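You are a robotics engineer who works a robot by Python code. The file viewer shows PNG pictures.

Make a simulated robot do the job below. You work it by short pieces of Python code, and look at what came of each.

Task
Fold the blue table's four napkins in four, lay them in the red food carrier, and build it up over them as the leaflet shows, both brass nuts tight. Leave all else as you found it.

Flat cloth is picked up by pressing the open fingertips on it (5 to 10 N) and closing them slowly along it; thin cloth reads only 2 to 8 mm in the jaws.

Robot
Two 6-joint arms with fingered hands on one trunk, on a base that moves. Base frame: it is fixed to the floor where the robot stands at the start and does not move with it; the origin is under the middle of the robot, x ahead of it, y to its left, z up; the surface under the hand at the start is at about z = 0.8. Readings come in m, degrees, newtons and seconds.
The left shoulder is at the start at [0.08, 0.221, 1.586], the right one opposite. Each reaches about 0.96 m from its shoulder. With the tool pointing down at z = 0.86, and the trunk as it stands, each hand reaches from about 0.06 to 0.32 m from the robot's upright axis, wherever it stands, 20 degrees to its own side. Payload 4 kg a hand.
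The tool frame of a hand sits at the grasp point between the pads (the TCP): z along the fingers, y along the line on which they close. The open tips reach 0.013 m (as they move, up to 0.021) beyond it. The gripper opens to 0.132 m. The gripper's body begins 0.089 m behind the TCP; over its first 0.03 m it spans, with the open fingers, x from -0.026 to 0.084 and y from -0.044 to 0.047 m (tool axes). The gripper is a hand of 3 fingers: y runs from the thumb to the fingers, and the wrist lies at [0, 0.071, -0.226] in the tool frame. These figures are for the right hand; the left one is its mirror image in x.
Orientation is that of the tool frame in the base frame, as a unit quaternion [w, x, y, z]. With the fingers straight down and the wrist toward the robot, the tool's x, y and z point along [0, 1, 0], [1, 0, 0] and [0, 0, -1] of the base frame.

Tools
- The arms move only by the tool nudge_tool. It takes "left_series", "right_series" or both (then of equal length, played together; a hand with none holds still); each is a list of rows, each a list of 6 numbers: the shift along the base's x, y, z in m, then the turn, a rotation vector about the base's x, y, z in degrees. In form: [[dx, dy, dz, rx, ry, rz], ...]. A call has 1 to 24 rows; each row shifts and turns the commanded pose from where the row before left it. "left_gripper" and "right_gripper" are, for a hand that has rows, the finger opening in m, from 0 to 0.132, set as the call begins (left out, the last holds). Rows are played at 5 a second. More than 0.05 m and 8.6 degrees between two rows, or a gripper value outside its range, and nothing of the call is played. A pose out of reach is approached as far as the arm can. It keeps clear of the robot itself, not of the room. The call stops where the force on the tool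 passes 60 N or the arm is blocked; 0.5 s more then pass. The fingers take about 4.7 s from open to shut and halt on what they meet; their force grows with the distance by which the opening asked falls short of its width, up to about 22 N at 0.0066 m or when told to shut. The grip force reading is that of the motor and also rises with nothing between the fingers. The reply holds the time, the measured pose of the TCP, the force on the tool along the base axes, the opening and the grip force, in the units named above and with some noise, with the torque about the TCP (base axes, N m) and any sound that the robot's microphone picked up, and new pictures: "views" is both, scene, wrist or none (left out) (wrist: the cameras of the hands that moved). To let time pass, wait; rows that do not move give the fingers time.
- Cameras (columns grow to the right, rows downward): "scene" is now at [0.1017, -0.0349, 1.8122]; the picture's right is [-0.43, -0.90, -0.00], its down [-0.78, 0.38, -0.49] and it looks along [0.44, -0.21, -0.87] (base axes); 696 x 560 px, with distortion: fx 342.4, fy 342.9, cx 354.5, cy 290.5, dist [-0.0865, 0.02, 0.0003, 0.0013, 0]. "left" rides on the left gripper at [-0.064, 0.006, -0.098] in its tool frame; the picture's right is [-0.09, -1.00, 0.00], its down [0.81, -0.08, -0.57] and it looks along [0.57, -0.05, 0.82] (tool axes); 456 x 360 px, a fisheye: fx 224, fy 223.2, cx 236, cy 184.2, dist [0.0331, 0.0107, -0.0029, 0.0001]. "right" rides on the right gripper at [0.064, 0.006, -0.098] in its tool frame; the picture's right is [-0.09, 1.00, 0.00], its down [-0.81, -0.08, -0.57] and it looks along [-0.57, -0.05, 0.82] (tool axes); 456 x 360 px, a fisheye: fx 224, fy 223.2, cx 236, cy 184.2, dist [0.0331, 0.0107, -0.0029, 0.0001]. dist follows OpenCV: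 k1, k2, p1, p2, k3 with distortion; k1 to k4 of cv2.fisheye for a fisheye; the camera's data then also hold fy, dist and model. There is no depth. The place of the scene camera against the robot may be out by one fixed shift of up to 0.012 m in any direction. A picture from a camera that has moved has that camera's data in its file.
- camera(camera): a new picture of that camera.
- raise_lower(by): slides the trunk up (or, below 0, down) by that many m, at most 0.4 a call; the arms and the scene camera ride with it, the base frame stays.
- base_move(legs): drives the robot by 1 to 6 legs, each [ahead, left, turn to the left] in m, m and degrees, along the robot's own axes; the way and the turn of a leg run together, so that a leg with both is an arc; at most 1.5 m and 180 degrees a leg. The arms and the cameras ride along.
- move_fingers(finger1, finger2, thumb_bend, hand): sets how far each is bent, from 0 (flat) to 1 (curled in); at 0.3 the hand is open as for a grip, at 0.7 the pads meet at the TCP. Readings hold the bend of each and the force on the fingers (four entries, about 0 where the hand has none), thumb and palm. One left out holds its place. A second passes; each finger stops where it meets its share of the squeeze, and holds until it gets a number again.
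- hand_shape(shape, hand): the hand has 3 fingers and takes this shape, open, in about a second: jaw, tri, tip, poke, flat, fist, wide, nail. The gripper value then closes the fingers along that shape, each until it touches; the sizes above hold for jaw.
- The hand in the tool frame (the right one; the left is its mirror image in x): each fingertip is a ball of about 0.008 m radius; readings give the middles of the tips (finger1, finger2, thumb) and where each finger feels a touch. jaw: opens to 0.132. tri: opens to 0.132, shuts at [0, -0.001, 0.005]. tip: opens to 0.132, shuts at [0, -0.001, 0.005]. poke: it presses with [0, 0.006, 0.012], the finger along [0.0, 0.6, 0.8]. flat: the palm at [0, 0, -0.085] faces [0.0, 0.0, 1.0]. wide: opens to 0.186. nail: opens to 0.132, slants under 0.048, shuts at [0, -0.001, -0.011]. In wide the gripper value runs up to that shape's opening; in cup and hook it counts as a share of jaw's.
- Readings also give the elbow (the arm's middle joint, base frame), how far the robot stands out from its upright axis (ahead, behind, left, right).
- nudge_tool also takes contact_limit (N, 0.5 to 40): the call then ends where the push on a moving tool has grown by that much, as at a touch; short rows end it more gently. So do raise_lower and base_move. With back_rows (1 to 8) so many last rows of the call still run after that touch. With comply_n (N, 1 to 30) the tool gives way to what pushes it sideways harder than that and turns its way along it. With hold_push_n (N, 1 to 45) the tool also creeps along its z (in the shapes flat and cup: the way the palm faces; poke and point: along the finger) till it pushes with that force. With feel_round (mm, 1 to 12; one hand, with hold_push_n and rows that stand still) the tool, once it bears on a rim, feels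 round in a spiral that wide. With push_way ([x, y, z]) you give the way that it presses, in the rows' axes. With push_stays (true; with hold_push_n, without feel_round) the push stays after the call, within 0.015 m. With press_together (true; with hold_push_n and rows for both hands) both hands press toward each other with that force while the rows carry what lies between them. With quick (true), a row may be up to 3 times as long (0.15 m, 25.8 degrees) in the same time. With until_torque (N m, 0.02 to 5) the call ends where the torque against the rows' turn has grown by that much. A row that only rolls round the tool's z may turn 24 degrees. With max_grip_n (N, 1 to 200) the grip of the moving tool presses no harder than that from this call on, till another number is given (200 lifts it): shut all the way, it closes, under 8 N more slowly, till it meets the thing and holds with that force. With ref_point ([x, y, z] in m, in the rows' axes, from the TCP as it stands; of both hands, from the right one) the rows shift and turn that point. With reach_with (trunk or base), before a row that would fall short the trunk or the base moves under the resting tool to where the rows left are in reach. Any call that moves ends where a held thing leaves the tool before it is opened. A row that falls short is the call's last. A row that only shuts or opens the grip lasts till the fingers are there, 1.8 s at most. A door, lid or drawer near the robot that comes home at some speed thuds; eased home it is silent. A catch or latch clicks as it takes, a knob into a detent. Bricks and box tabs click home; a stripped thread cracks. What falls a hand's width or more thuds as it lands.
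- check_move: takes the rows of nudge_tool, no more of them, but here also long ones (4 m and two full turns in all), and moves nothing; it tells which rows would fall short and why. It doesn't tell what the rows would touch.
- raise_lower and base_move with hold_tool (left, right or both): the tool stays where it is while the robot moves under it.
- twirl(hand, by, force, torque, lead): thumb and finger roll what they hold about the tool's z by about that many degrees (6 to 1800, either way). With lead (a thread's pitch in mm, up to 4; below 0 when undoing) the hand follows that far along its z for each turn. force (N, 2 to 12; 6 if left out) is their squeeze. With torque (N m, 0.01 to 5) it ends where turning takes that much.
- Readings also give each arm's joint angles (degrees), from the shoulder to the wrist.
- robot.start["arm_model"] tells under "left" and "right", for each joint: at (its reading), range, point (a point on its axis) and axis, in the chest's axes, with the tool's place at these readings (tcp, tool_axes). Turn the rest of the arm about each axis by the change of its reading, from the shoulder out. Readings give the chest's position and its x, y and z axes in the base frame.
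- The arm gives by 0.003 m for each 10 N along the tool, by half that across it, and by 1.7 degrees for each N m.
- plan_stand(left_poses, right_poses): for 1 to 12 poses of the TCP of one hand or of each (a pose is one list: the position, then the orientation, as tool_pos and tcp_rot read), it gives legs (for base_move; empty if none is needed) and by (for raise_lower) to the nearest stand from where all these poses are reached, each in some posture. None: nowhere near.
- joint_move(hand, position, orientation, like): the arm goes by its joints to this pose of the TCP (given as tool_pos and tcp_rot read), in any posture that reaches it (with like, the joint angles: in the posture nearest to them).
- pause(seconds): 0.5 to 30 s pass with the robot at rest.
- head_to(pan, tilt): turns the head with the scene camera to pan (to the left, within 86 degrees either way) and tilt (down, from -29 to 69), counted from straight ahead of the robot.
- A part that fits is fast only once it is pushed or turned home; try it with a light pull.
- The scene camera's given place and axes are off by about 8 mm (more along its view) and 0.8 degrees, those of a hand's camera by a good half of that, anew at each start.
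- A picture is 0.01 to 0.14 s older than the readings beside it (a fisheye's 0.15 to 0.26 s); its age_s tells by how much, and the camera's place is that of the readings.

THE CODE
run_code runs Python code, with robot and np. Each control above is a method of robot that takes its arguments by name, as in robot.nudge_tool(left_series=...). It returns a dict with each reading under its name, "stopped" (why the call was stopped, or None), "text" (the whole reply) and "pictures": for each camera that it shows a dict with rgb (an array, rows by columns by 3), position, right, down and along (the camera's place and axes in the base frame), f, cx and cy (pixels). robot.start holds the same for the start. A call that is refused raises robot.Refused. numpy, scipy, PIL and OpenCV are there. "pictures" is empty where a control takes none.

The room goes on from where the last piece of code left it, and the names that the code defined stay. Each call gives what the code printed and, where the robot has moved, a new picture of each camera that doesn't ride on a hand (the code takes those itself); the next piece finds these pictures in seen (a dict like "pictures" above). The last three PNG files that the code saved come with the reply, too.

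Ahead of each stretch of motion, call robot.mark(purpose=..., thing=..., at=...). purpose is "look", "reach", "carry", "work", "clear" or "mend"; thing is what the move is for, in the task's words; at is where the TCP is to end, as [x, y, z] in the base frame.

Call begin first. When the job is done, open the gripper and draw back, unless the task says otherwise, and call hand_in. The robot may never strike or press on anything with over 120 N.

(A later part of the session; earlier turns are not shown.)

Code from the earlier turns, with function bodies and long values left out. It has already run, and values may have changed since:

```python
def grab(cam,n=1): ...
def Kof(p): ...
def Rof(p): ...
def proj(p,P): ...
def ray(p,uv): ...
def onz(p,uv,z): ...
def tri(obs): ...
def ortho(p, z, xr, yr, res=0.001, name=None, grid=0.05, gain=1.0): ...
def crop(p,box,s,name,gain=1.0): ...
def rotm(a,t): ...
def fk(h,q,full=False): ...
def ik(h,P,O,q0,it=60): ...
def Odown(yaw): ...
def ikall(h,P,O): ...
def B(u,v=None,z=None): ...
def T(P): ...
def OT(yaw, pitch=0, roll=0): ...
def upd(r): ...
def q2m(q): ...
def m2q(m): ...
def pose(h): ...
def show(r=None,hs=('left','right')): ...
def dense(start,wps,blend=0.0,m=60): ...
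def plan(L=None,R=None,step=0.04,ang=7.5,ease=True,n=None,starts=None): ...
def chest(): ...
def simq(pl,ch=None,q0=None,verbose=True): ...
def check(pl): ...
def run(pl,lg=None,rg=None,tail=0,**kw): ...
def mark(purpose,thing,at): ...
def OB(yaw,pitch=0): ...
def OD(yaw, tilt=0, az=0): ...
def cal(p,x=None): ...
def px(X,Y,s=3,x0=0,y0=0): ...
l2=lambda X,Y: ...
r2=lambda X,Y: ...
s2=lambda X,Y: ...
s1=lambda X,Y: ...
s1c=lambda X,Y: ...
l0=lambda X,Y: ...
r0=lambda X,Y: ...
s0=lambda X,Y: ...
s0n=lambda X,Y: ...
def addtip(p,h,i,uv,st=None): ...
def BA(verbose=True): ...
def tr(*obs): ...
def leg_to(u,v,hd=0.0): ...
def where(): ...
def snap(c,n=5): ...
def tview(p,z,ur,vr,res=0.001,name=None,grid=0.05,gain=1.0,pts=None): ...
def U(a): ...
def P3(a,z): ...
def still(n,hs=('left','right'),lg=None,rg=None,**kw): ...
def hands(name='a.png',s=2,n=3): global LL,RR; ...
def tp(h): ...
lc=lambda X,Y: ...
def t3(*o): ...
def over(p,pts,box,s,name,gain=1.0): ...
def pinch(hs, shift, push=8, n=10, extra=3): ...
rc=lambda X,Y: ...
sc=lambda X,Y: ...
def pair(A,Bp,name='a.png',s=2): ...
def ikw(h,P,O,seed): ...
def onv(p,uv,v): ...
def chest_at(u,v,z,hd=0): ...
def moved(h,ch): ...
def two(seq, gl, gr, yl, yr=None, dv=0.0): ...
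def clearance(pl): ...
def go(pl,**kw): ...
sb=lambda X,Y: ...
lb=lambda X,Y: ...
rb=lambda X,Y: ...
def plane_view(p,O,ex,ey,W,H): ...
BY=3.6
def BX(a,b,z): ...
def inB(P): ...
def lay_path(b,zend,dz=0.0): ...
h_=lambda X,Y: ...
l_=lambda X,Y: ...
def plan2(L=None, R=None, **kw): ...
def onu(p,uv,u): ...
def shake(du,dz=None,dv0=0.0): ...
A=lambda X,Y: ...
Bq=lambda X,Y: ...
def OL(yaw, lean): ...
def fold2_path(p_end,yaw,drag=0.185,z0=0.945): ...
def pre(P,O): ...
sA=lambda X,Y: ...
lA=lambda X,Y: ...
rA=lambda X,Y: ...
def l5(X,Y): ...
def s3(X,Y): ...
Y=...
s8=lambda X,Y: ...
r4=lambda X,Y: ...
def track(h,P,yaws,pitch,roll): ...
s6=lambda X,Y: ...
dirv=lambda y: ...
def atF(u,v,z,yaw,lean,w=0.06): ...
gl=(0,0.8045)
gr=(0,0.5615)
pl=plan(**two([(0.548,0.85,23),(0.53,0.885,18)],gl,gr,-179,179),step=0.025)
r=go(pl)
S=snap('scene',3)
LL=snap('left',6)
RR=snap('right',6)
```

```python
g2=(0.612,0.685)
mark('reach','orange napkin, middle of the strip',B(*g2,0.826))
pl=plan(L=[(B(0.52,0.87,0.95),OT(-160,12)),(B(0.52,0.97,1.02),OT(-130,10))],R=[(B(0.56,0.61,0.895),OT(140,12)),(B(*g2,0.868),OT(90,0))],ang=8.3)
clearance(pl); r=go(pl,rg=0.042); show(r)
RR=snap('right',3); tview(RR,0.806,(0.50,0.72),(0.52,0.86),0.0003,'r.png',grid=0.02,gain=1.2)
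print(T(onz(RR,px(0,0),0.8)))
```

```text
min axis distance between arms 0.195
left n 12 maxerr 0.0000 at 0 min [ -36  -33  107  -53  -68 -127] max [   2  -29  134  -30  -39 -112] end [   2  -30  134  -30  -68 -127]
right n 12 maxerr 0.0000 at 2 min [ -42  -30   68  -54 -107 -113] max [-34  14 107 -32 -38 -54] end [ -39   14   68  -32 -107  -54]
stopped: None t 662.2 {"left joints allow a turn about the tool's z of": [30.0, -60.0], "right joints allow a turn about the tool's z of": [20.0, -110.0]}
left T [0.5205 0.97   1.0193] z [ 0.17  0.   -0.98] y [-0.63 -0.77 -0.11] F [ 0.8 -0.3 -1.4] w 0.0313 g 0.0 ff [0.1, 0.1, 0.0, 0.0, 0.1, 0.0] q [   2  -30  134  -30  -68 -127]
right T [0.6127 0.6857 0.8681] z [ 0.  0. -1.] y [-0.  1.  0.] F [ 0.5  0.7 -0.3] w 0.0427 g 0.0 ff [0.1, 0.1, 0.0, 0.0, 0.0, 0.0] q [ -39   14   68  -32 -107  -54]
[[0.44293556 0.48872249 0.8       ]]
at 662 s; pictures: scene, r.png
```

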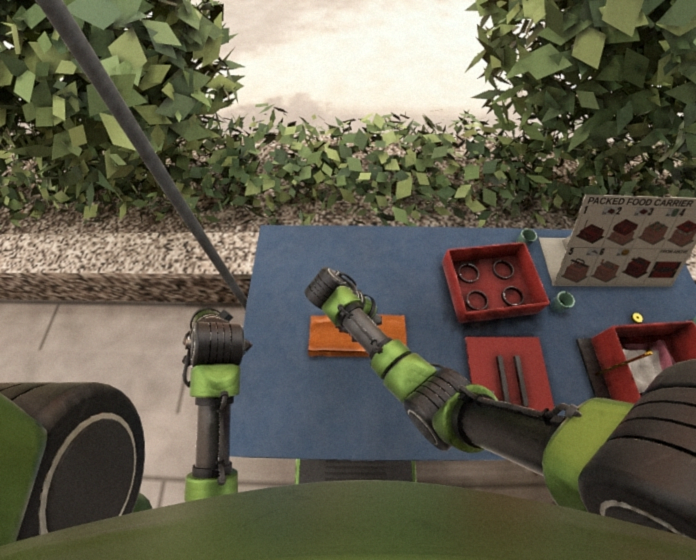

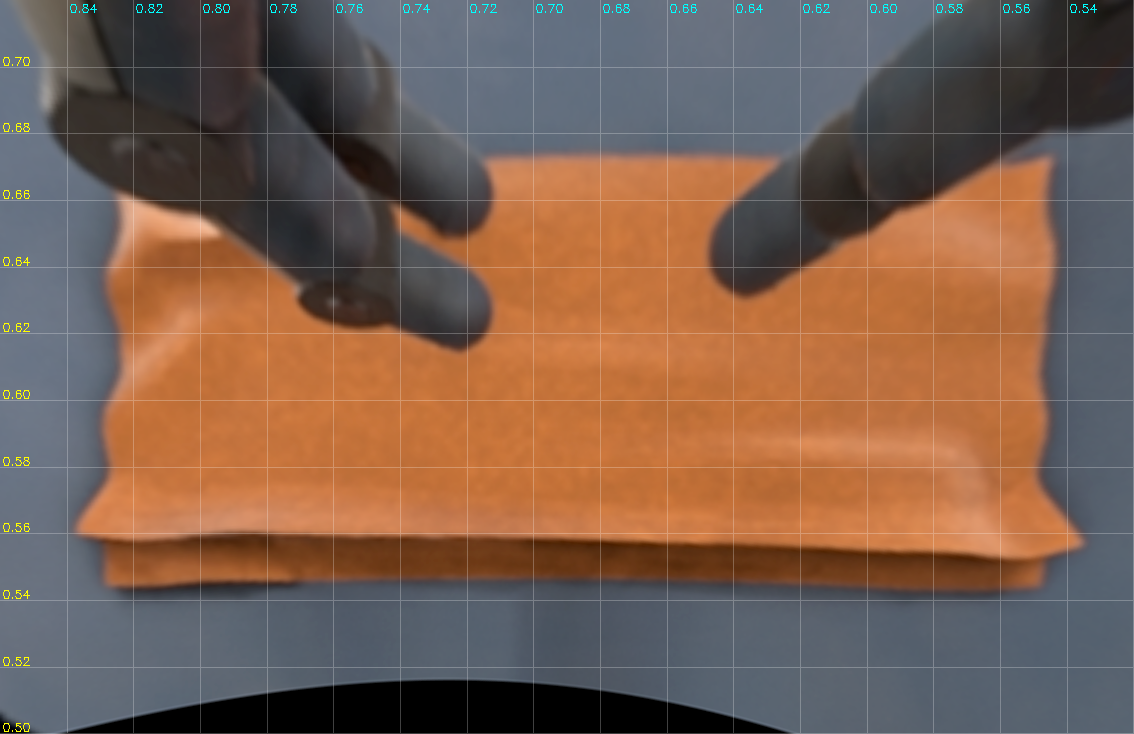

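```python
g2=(0.604,0.6865)
pl=plan(R=[(B(*g2,0.845),OT(90)),(B(*g2,0.826),OT(90))],step=0.02); r=go(pl)
r=still(7,('right',),hold_push_n=8); show(r,('right',))
mark('work','orange napkin: second fold',B(0.604,0.68,0.985))
r=pinch(('right',),[(0,0)]); show(r,('right',))
pl=plan(R=[(B(*g2,0.86),OT(90)),(B(0.604,0.686,0.93),OT(92,4,4)),(B(0.604,0.68,0.985),OT(100,6,6))],step=0.03)
r=go(pl,tail=3,max_grip_n=200); show(r,('right',))
hands('h.png',2,2); S=snap('scene',3); crop(S,(290,250,430,390),7,'s.png',gain=1.4)
```

```text
right n 4 maxerr 0.0002 at 4 min [ -39   14   59  -32 -107  -54] max [ -39   16   68  -30 -101  -49] end [ -39   16   59  -30 -101  -49]
stopped: None t 665.6 {'left_mean force': [0.94, -0.66, -1.27], 'right_mean force': [-0.84, 0.48, 4.26], "right joints allow a turn about the tool's z of": [230.0, -110.0]}
right T [0.6037 0.6869 0.8149] z [ 0.  0. -1.] y [0. 1. 0.] F [-1.  -0.5 10. ] w 0.0418 g 0.1 ff [0.0, 0.1, 0.1, 0.0, 0.1, 0.1] q [-40  16  55 -30 -99 -47]
stopped: None t 670.7 {'left_mean force': [0.94, -0.68, -1.28], 'right_mean force': [0.02, 1.4, 7.8], "right joints allow a turn about the tool's z of": [230.0, -110.0]}
right T [0.6043 0.6875 0.8149] z [ 0.  0. -1.] y [0. 1. 0.] F [-0.3  1.   7.7] w 0.0022 g 7.0 ff [0.1, 0.1, 0.0, 0.0, 0.0, 0.0] q [-40  17  55 -30 -99 -47]
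right n 7 maxerr 0.0000 at 3 min [ -39    5   55  -37 -114  -71] max [-39  17 100 -30 -98 -47] end [ -39    5  100  -37 -114  -71]
stopped: None t 672.8 {'left_mean force': [0.83, -0.69, -1.09], 'right_mean force': [-0.19, 0.15, -0.96], "right joints allow a turn about the tool's z of": [0.0, -100.0]}
right T [0.603 0.679 0.982] z [ 0.1   0.09 -0.99] y [-0.17  0.98  0.08] F [ 0.2  0.1 -1.3] w 0.0016 g 21.5 ff [0.0, 0.0, 0.1, 0.1, 0.0, 0.0] q [ -40    5  100  -37 -114  -70]
at 675 s; pictures: scene, h.png, s.png
```

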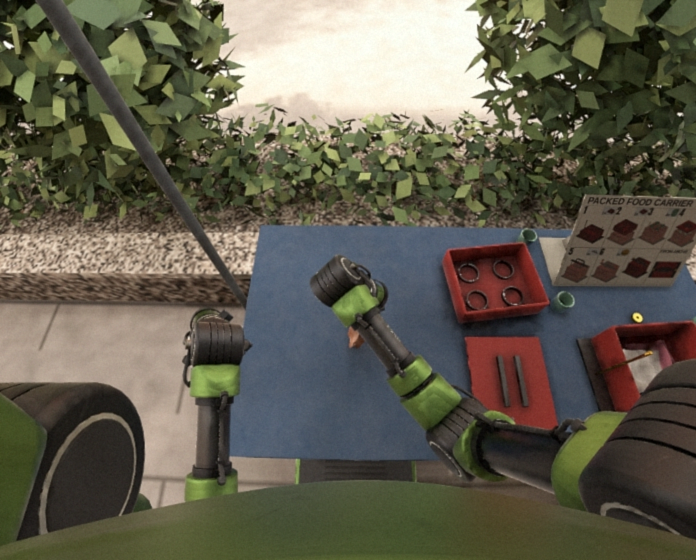

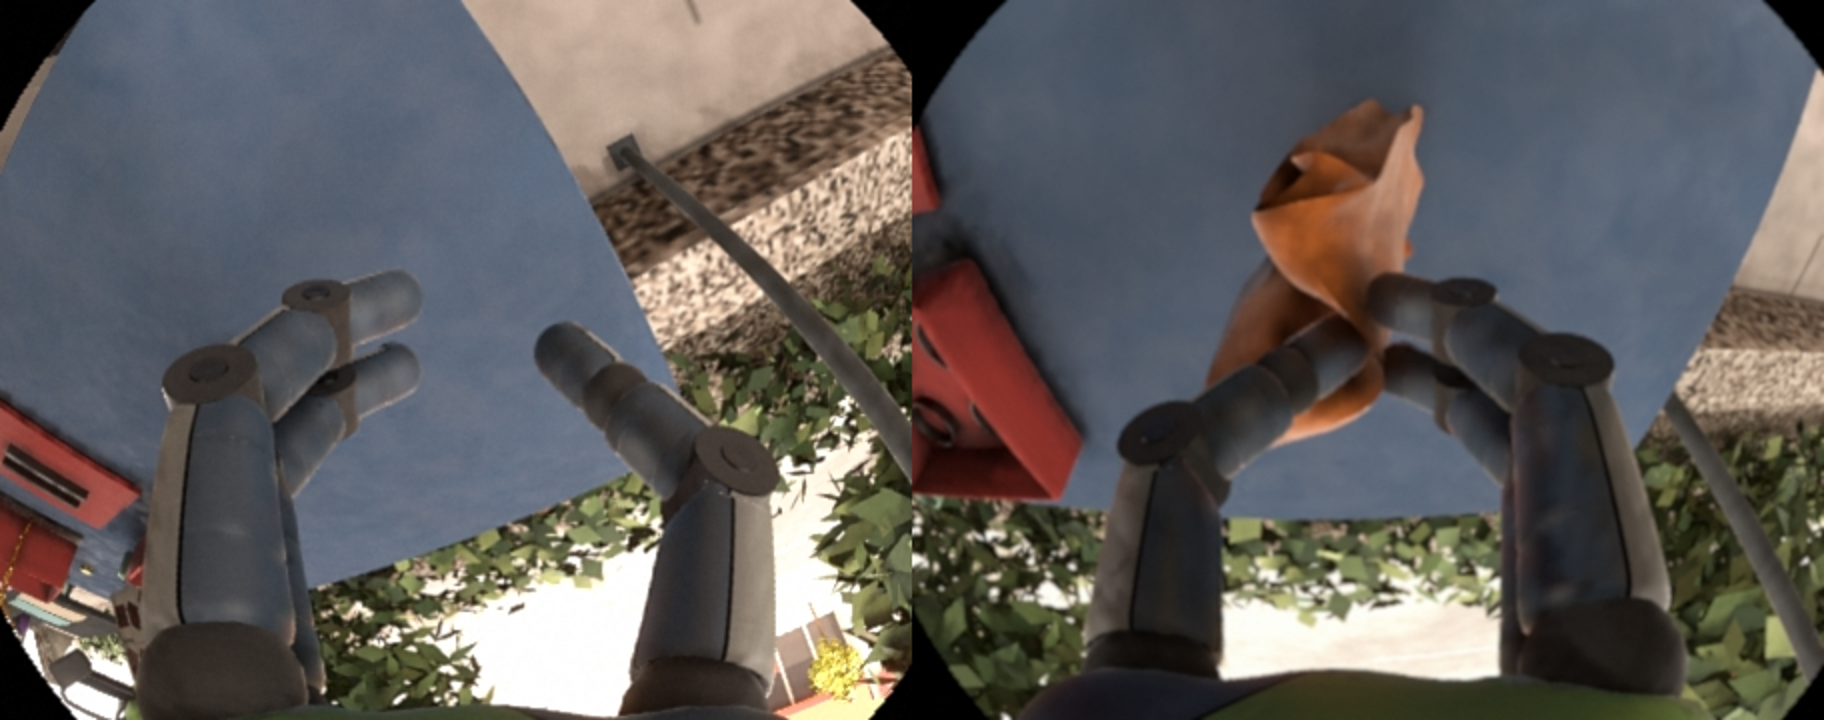

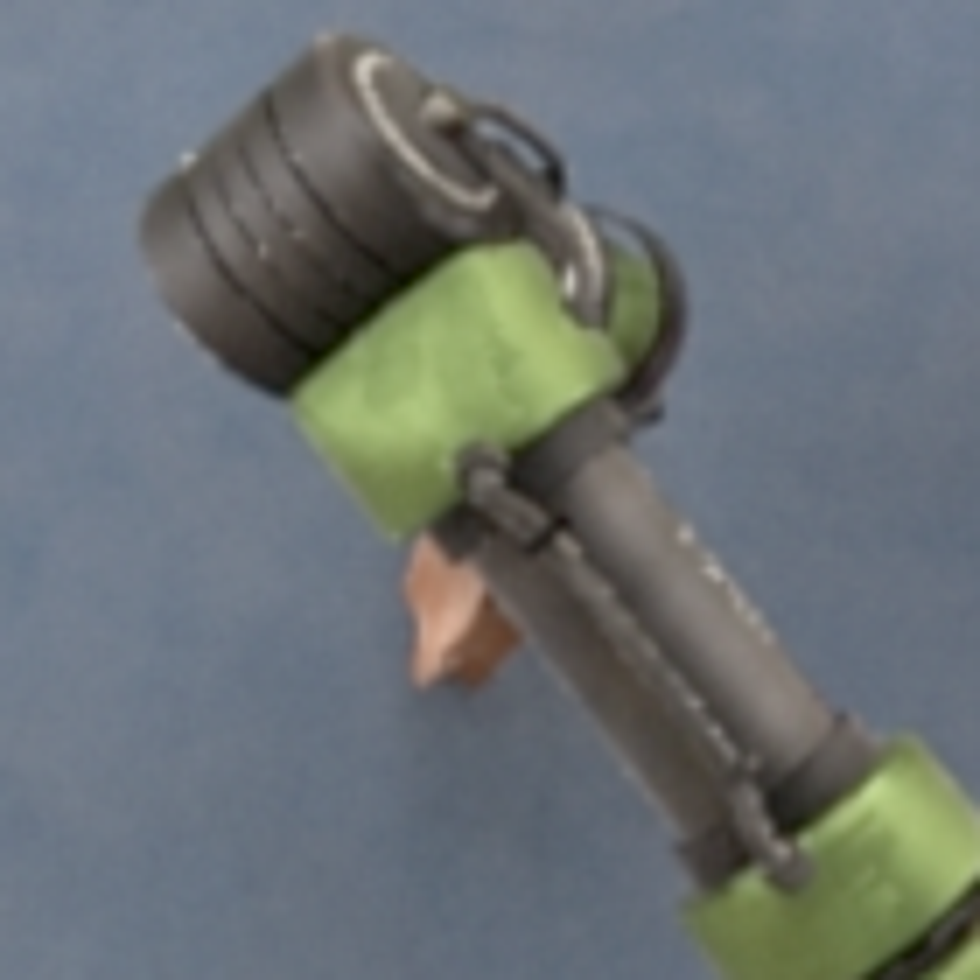

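```python
mark('carry','orange napkin to the carrier',BX(0.15,-0.036,1.075))
pl=plan(R=[(B(0.62,0.63,1.04),OT(140,6,3)),(B(0.64,0.585,1.07),OT(176,4))],ang=8)
r=go(pl,tail=2); show(r,('right',))
hands('h.png',2,3); S=snap('scene',4); crop(S,(340,240,460,350),8,'s.png',gain=1.4); crop(RR,(130,20,330,260),4,'r2.png',gain=1.4)
```

```text
right n 11 maxerr 0.0000 at 10 min [ -39   -4  100  -41 -114 -157] max [-22   5 124 -18 -79 -70] end [ -22   -4  124  -18  -79 -157]
stopped: None t 677.4 {'left_mean force': [0.86, -0.74, -1.03], 'right_mean force': [-0.13, 0.58, -0.7], "right joints allow a turn about the tool's z of": [60.0, -10.0]}
right T [0.6405 0.5843 1.0695] z [ 0.07  0.   -1.  ] y [-0.99  0.07 -0.07] F [-0.1  0.5 -0.2] w 0.0016 g 22.5 ff [0.1, 0.0, 0.1, 0.1, 0.0, 0.1] q [ -22   -4  124  -18  -79 -156]
at 678 s; pictures: scene, h.png, s.png, r2.png
```

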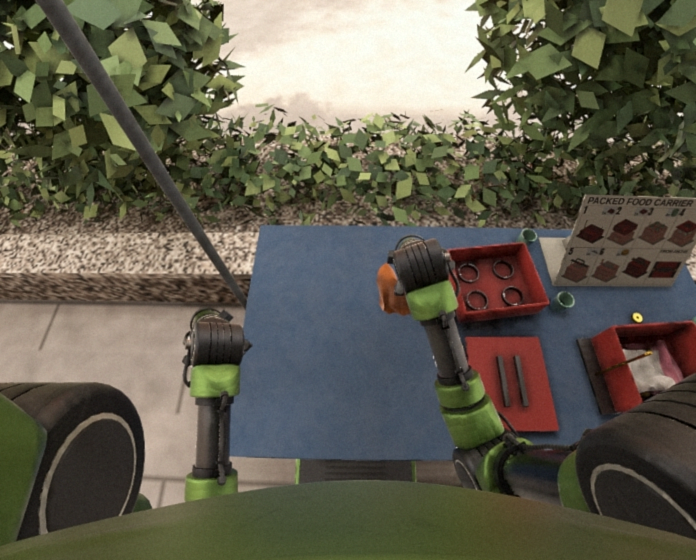

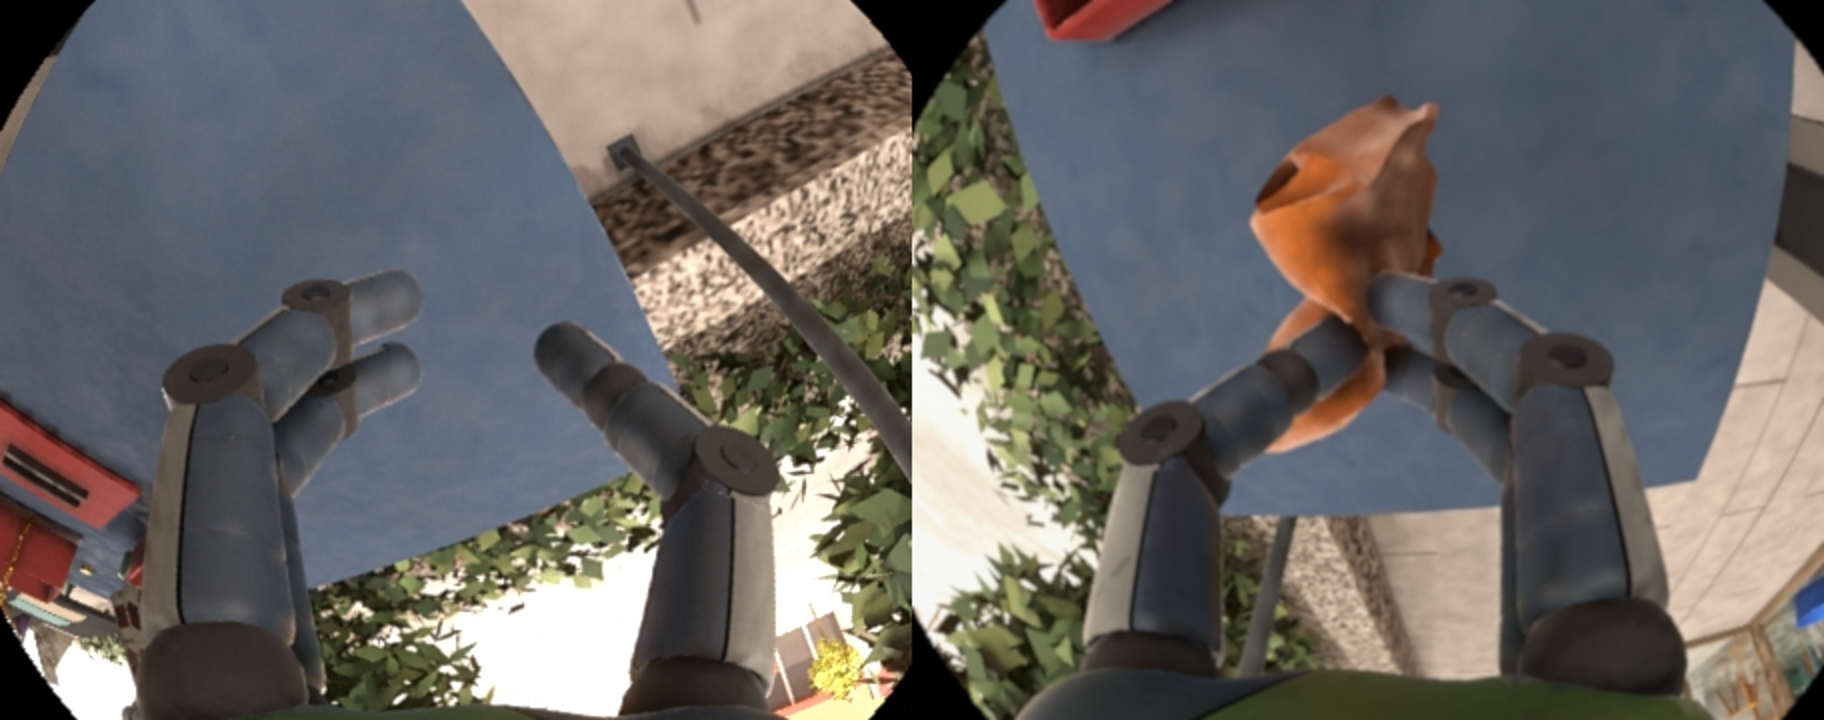

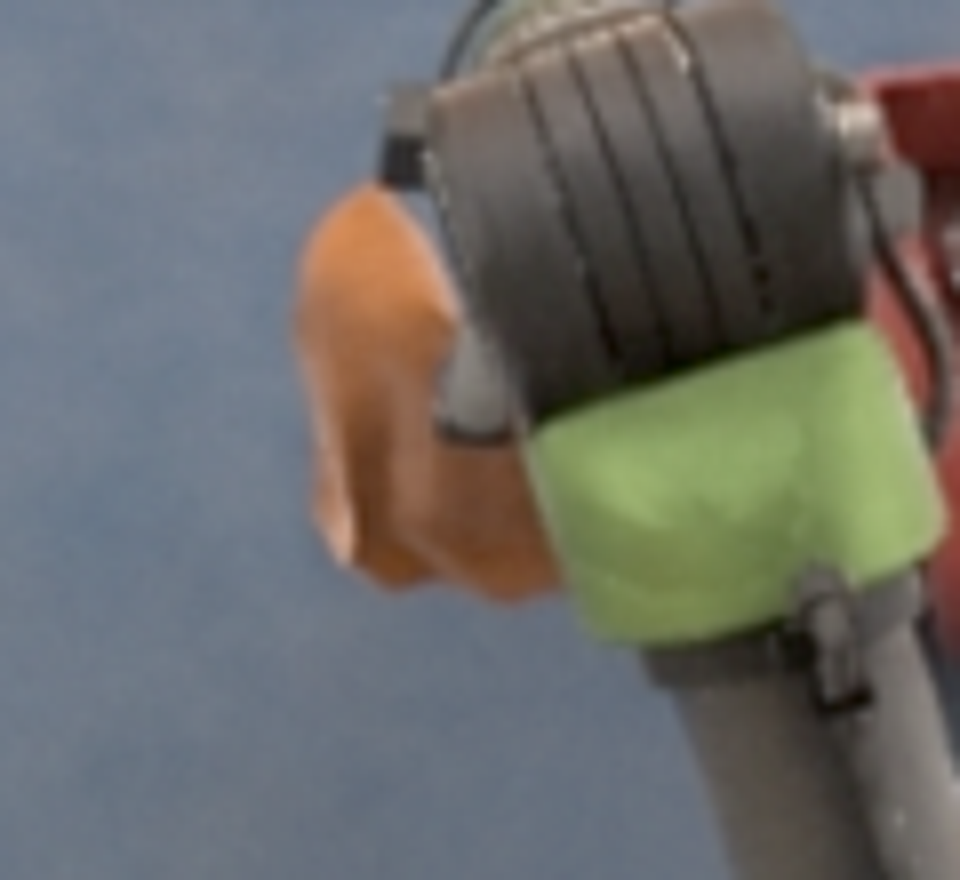

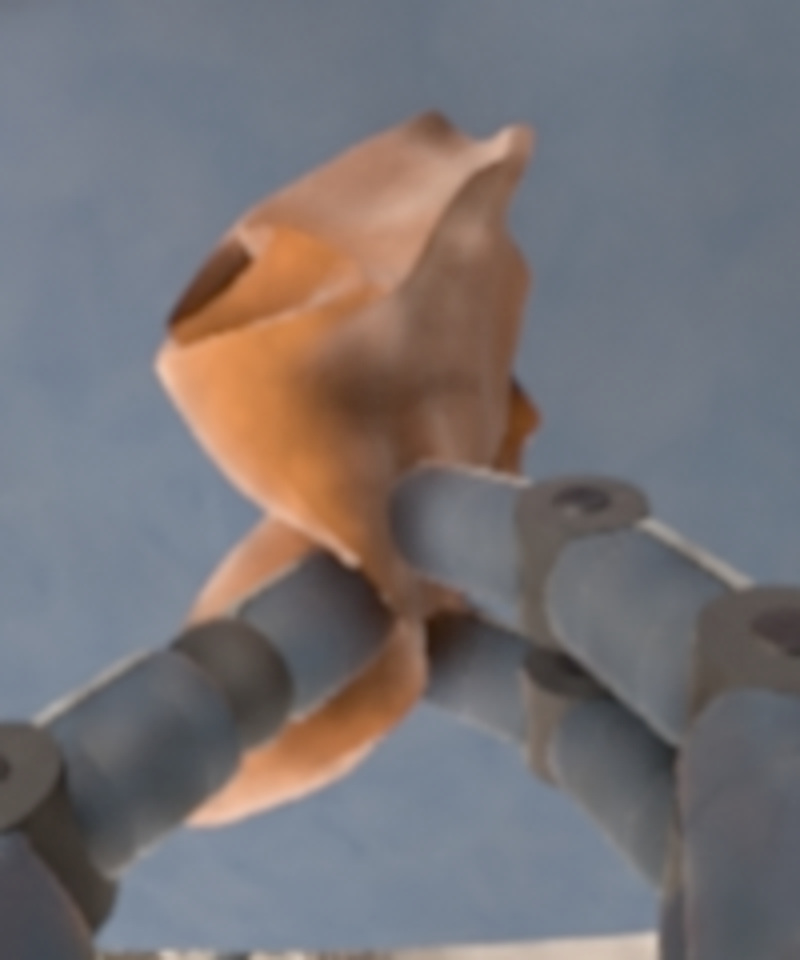

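```python
chN=chest_at(0.03+T(chest()[0])[0]-0.1763,-0.13,1.532,3.0)
print(T(chest()[0]))
cp,cR=chest()
Pt,Ot=BX(0.15,-0.036,1.10),OT(Y-2,4)
Pn=cp+cR@chN[1].T@(Pt-chN[0]); On=cR@chN[1].T@Ot
print(T(Pn))
pl=plan(R=[(Pn,On)]); r=go(pl); show(r,('right',))
r=upd(robot.base_move(legs=[leg_to(0.03,-0.13,3.0)])); show(r); where(); print(inB(pose('right')[0]))
hands('h.png',2,2); S=snap('scene',4); crop(S,(250,240,500,440),4.5,'s.png',gain=1.3)
```

```text
[0.1726067  0.68560822 1.532     ]
[0.79825133 0.61124095 1.09975755]
right n 14 maxerr 0.0335 at 14 min [ -24   -4   75  -45 -115 -157] max [-22  35 124 -18 -79 -79] end [ -22   35   75  -43 -115  -79]
Traceback (most recent call last):
  File "code202", line 7, in <module>
    pl=plan(R=[(Pn,On)]); r=go(pl); show(r,('right',))
                            ~~^^^^
  File "code63", line 15, in go
    assert 'fall short' not in c['text'], c['text'][:500]
           ^^^^^^^^^^^^^^^^^^^^^^^^^^^^^
AssertionError: right hand would fall short: row 13, 14 (row 13: joint 5 at its end (1 is at the shoulder); short by 0.01 m and 6.0 degrees; the last pose is in reach with the trunk moved by 0.05 m; with reach_with the robot looks for a place from which the rows are in reach)
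right fingertips at the last pose, as now bent (base frame): [[0.901, 0.437, 1.094], [0.924, 0.43, 1.095], [0.907, 0.419, 1.096]]
at 678 s; pictures: scene
```

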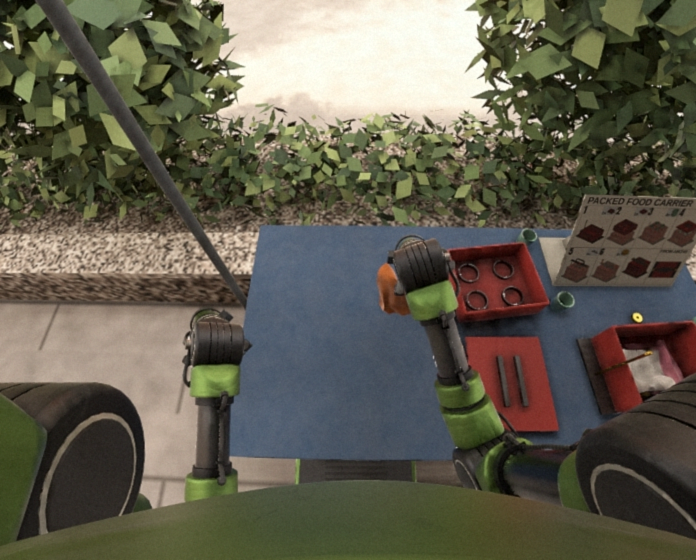

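```python
Y=180+BY
Pt,Ot=BX(0.15,-0.036,1.085),OT(Y-2,4)
Pn=cp+cR@chN[1].T@(Pt-chN[0]); On=cR@chN[1].T@Ot
pl=plan(R=[(Pn,On)]); assert len(pl['right']['rows'])<8
r=go(pl); show(r,('right',))
r=upd(robot.base_move(legs=[leg_to(0.03,-0.13,3.0)])); show(r); where(); print(inB(pose('right')[0]))
hands('h.png',2,2); S=snap('scene',4); crop(S,(250,240,500,440),4.5,'s.png',gain=1.3)
```

```text
right n 6 maxerr 0.0000 at 0 min [ -22   -4   97  -18  -79 -162] max [ -17   19  124  -14  -74 -157] end [ -17   19   97  -14  -74 -162]
stopped: None t 680.1 {"right joints allow a turn about the tool's z of": [80.0, 0.0]}
right T [0.7986 0.6122 1.0847] z [ 0.06 -0.   -1.  ] y [-1.    0.01 -0.06] F [-0.2  0.1 -0.5] w 0.0016 g 22.4 ff [0.0, 0.0, 0.0, 0.0, 0.0, 0.0] q [ -18   19   97  -14  -74 -163]
stopped: None t 684.8 {}
left T [0.3658 0.1852 1.0189] z [ 0.17  0.01 -0.98] y [-0.58 -0.81 -0.11] F [ 1.2 -0.5 -1.4] w 0.0313 g 0.0 ff [0.0, 0.0, 0.0, 0.0, 0.0, 0.1] q [   2  -30  134  -31  -68 -127]
right T [ 0.6656 -0.1542  1.0845] z [ 0.06 -0.   -1.  ] y [-1.   -0.05 -0.06] F [ 0.1  0.9 -1.4] w 0.0016 g 21.9 ff [0.1, 0.0, 0.1, 0.0, 0.0, 0.0] q [ -18   19   97  -14  -74 -162]
base [ 0.037  -0.1226] hd 3.8 chest z 1.532
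[ 0.16192432 -0.01643932  1.0845    ]
at 686 s; pictures: scene, h.png, s.png
```

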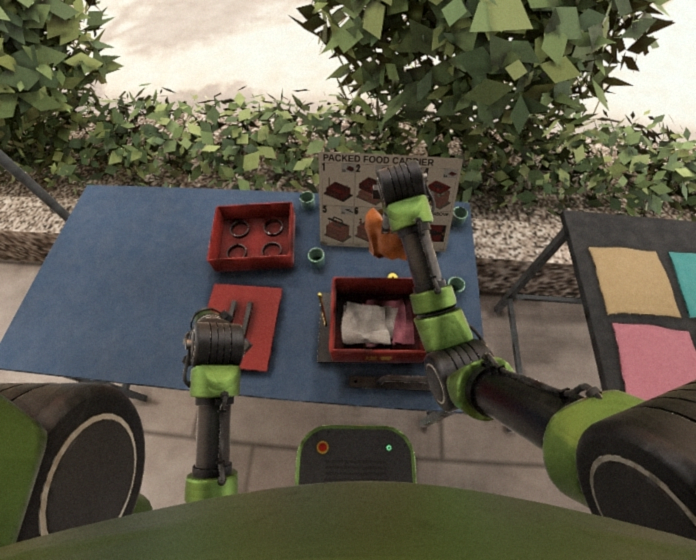

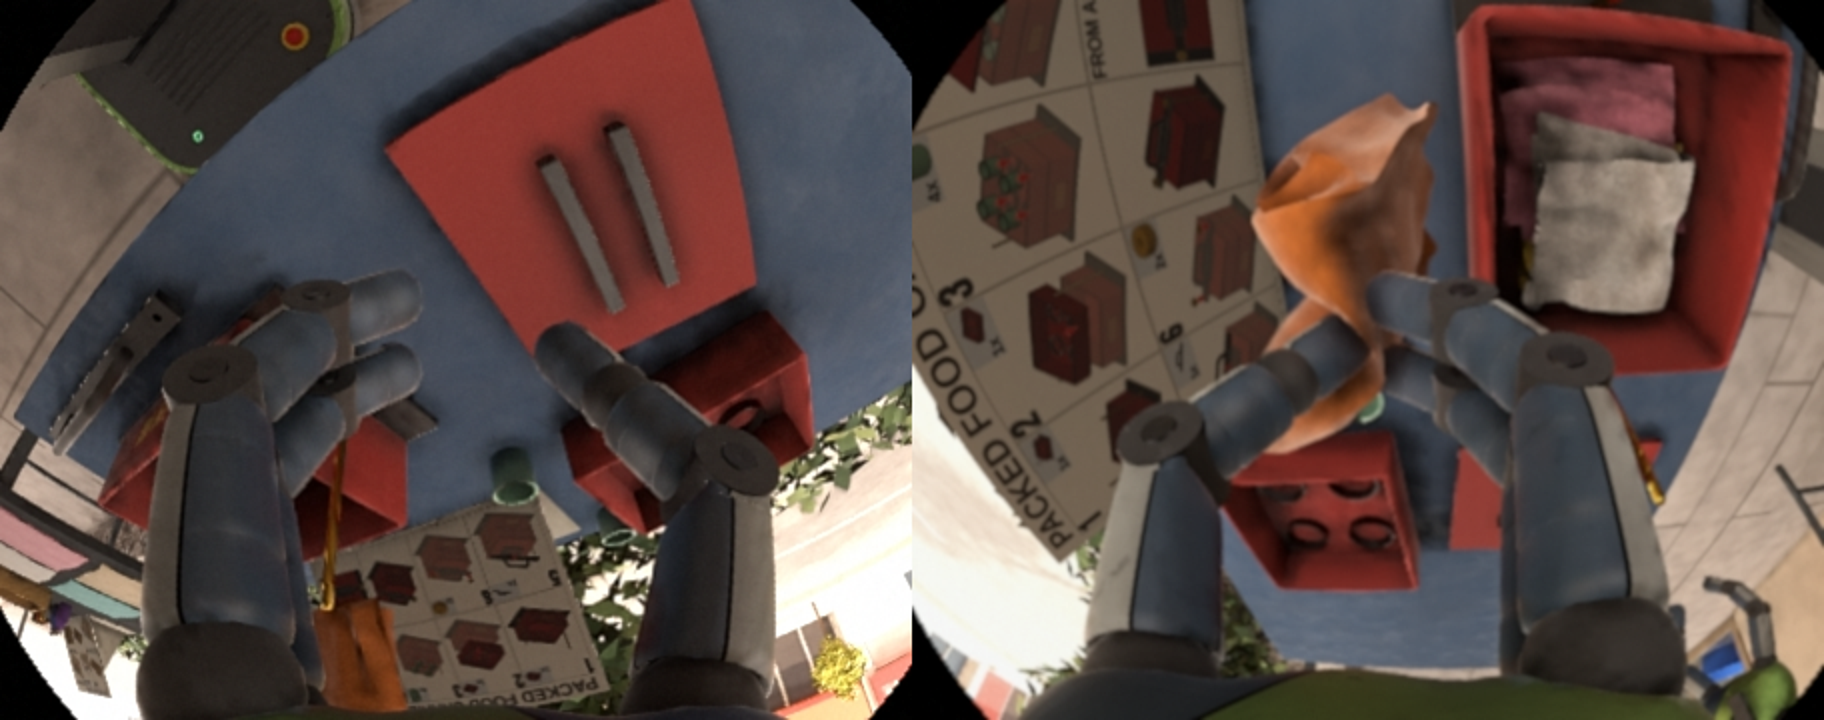

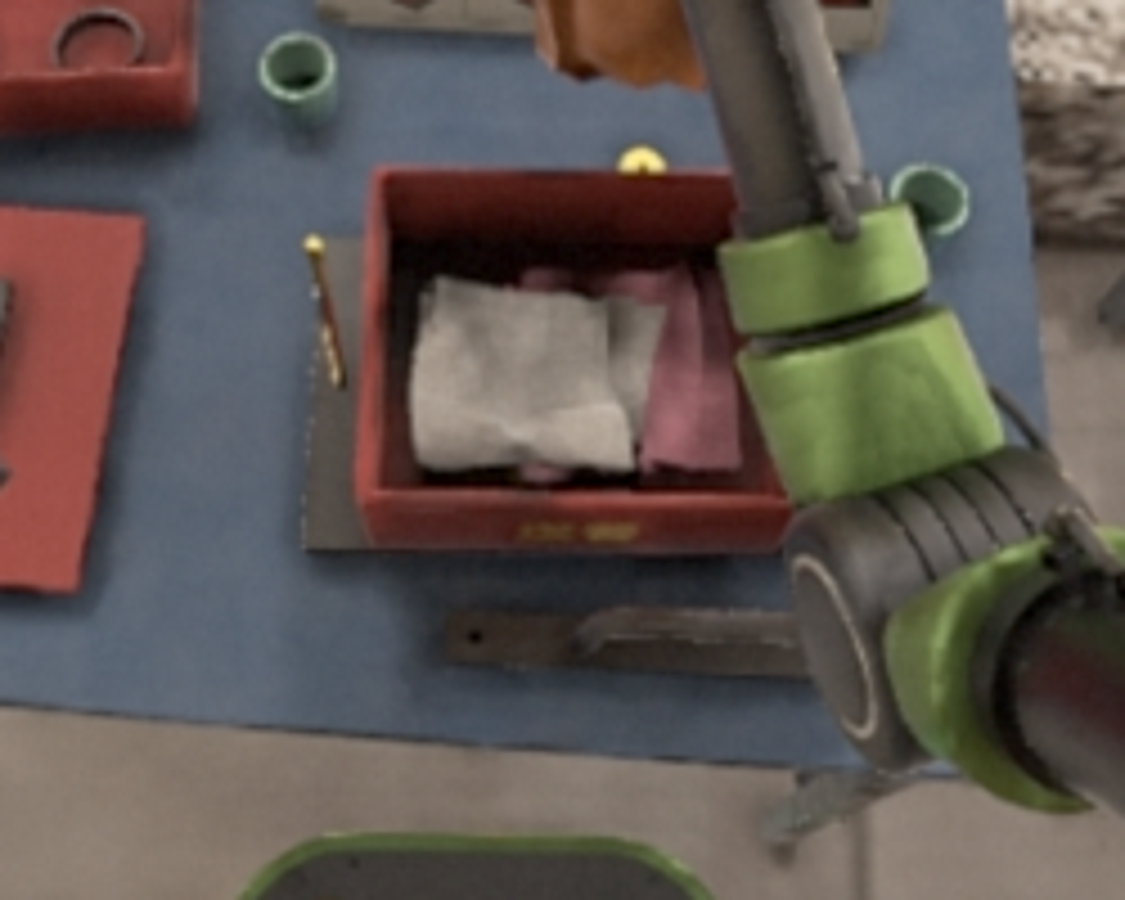

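```python
b=-0.034
mark('carry','orange napkin into the carrier',BX(-0.047,b,0.863))
pl=plan(R=lay_path(b,0.863,0.008)[1:],step=0.028)
r=go(pl,tail=2); show(r,('right',))
hands('h.png',2,2); S=snap('scene',3); crop(S,(310,250,470,400),6.5,'s.png',gain=1.4)
```

```text
right n 13 maxerr 0.0002 at 13 min [ -24  -10   94  -21  -74 -163] max [ -17   19  102  -13  -53 -150] end [ -24  -10   96  -16  -54 -150]
stopped: None t 688.7 {'left_mean force': [1.08, -0.64, -0.76], 'right_mean force': [0.1, 1.07, -0.29], "right joints allow a turn about the tool's z of": [110.0, -10.0]}
right T [ 0.4573 -0.1856  0.8634] z [-0.09 -0.   -1.  ] y [-0.99 -0.06  0.09] F [0.4 0.9 0. ] w 0.0019 g 22.0 ff [0.1, 0.1, 0.1, 0.1, 0.0, 0.0] q [ -24  -10   96  -17  -54 -150]
at 689 s; pictures: scene, h.png, s.png
```

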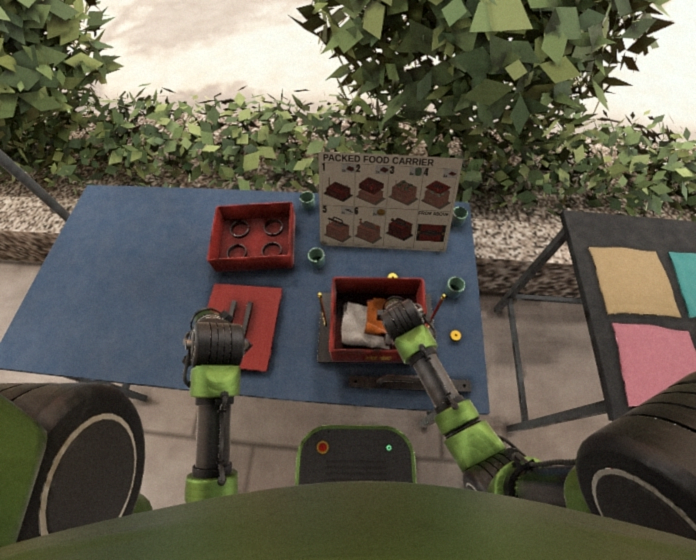

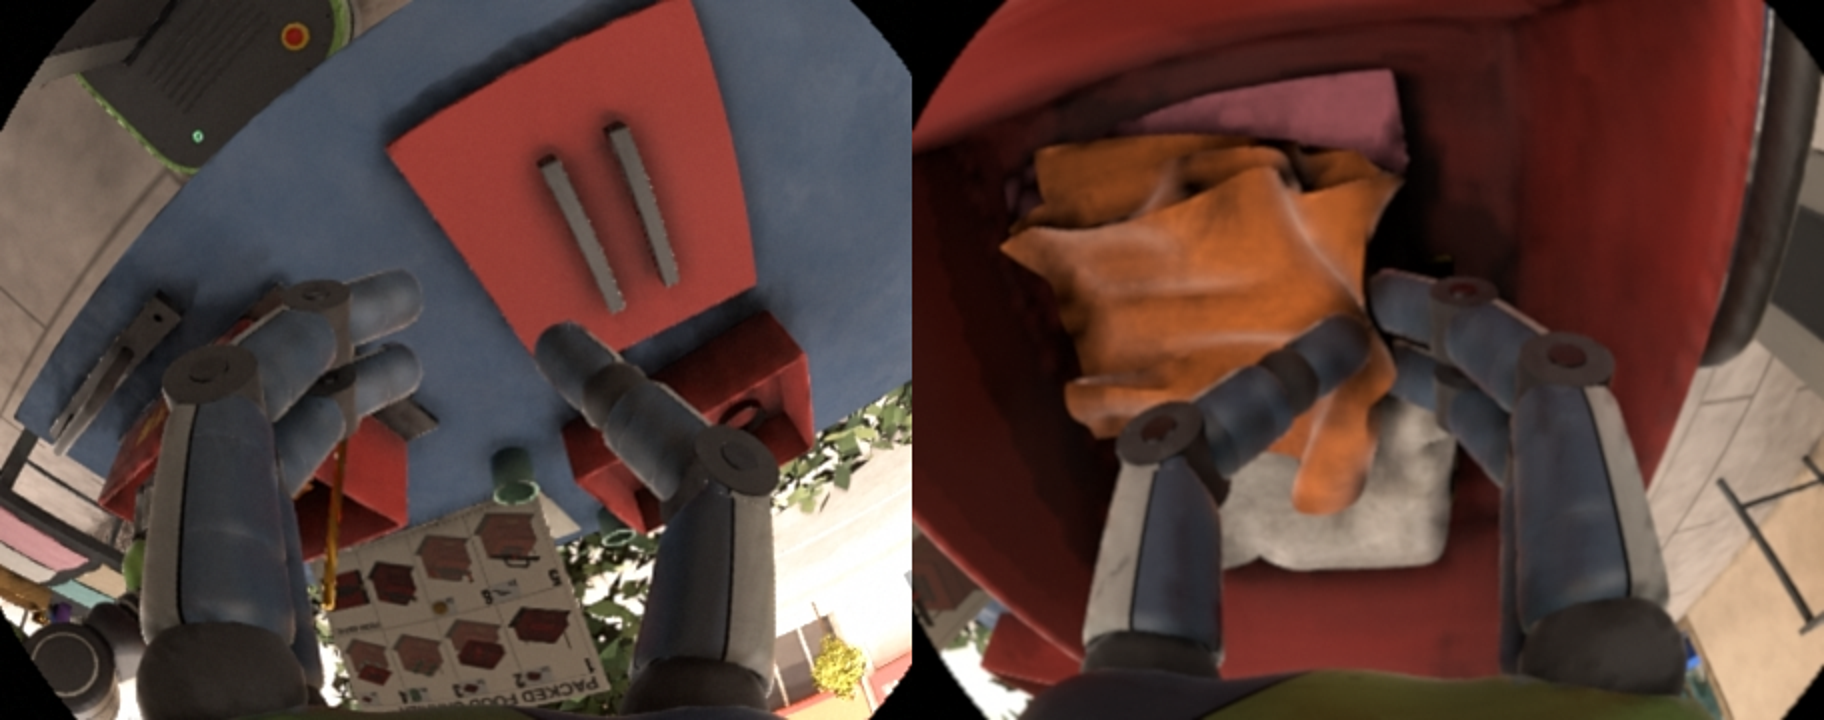

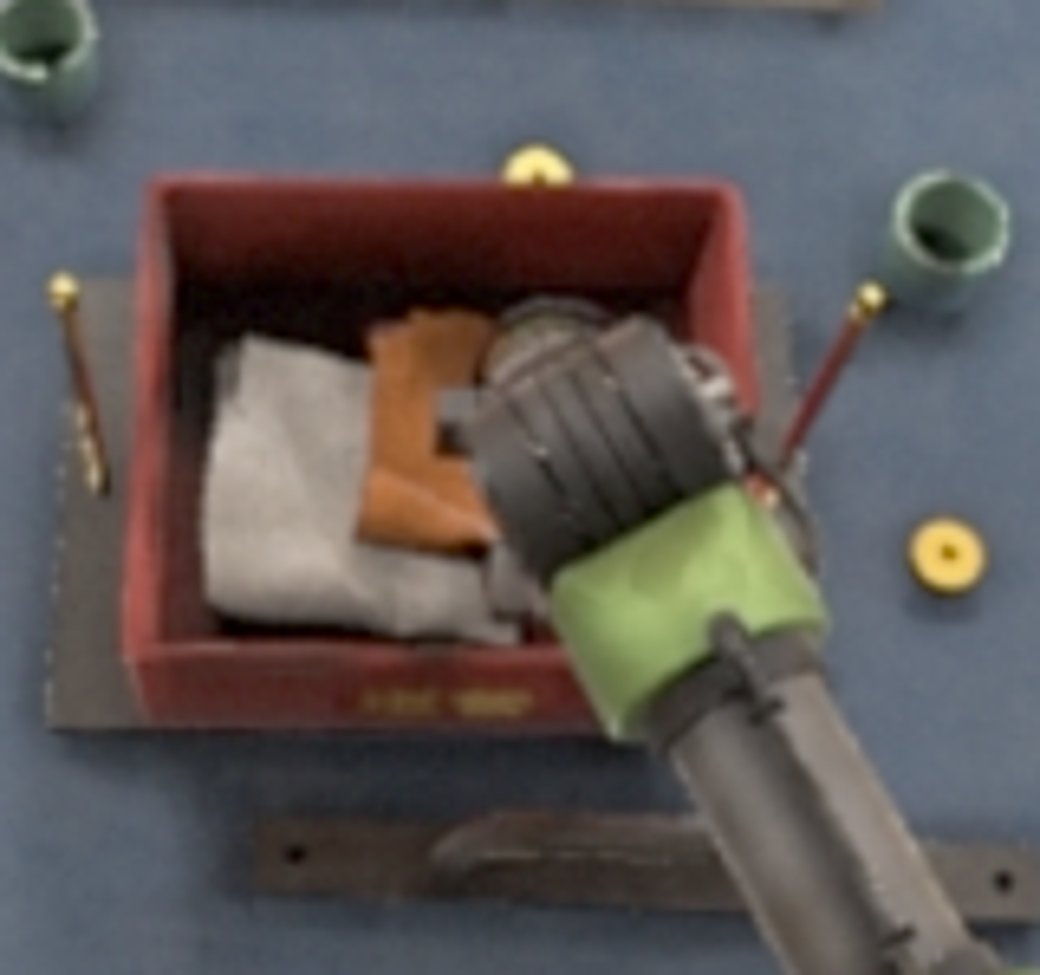

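```python
mark('clear','orange napkin in the carrier',BX(0.05,b,1.075))
r=still(3,('right',),rg=0.03)
pl=plan(R=[(BX(-0.047,b,0.91),OT(Y,-4)),(BX(-0.02,b,1.0),OT(Y,0)),(BX(0.05,b,1.075),OT(Y-2,4))],step=0.035)
r=go(pl); show(r,('right',))
hands('h.png',2,3); S=snap('scene',4); crop(S,(310,250,470,400),6.5,'s.png',gain=1.4); crop(RR,(190,30,400,250),5,'r2.png',gain=1.5)
```

```text
right n 8 maxerr 0.0000 at 0 min [ -24  -11   96  -17  -78 -160] max [ -21    3  117  -16  -54 -150] end [ -21    3  117  -16  -78 -160]
stopped: None t 692.3 {"right joints allow a turn about the tool's z of": [70.0, -10.0]}
right T [ 0.5549 -0.1789  1.0749] z [ 0.07 -0.   -1.  ] y [-1.   -0.03 -0.07] F [-0.3  1.1  0. ] w 0.0313 g 0.0 ff [0.1, 0.1, 0.1, 0.0, 0.0, 0.1] q [ -21    3  117  -16  -79 -160]
at 692 s; pictures: scene, h.png, s.png, r2.png
```

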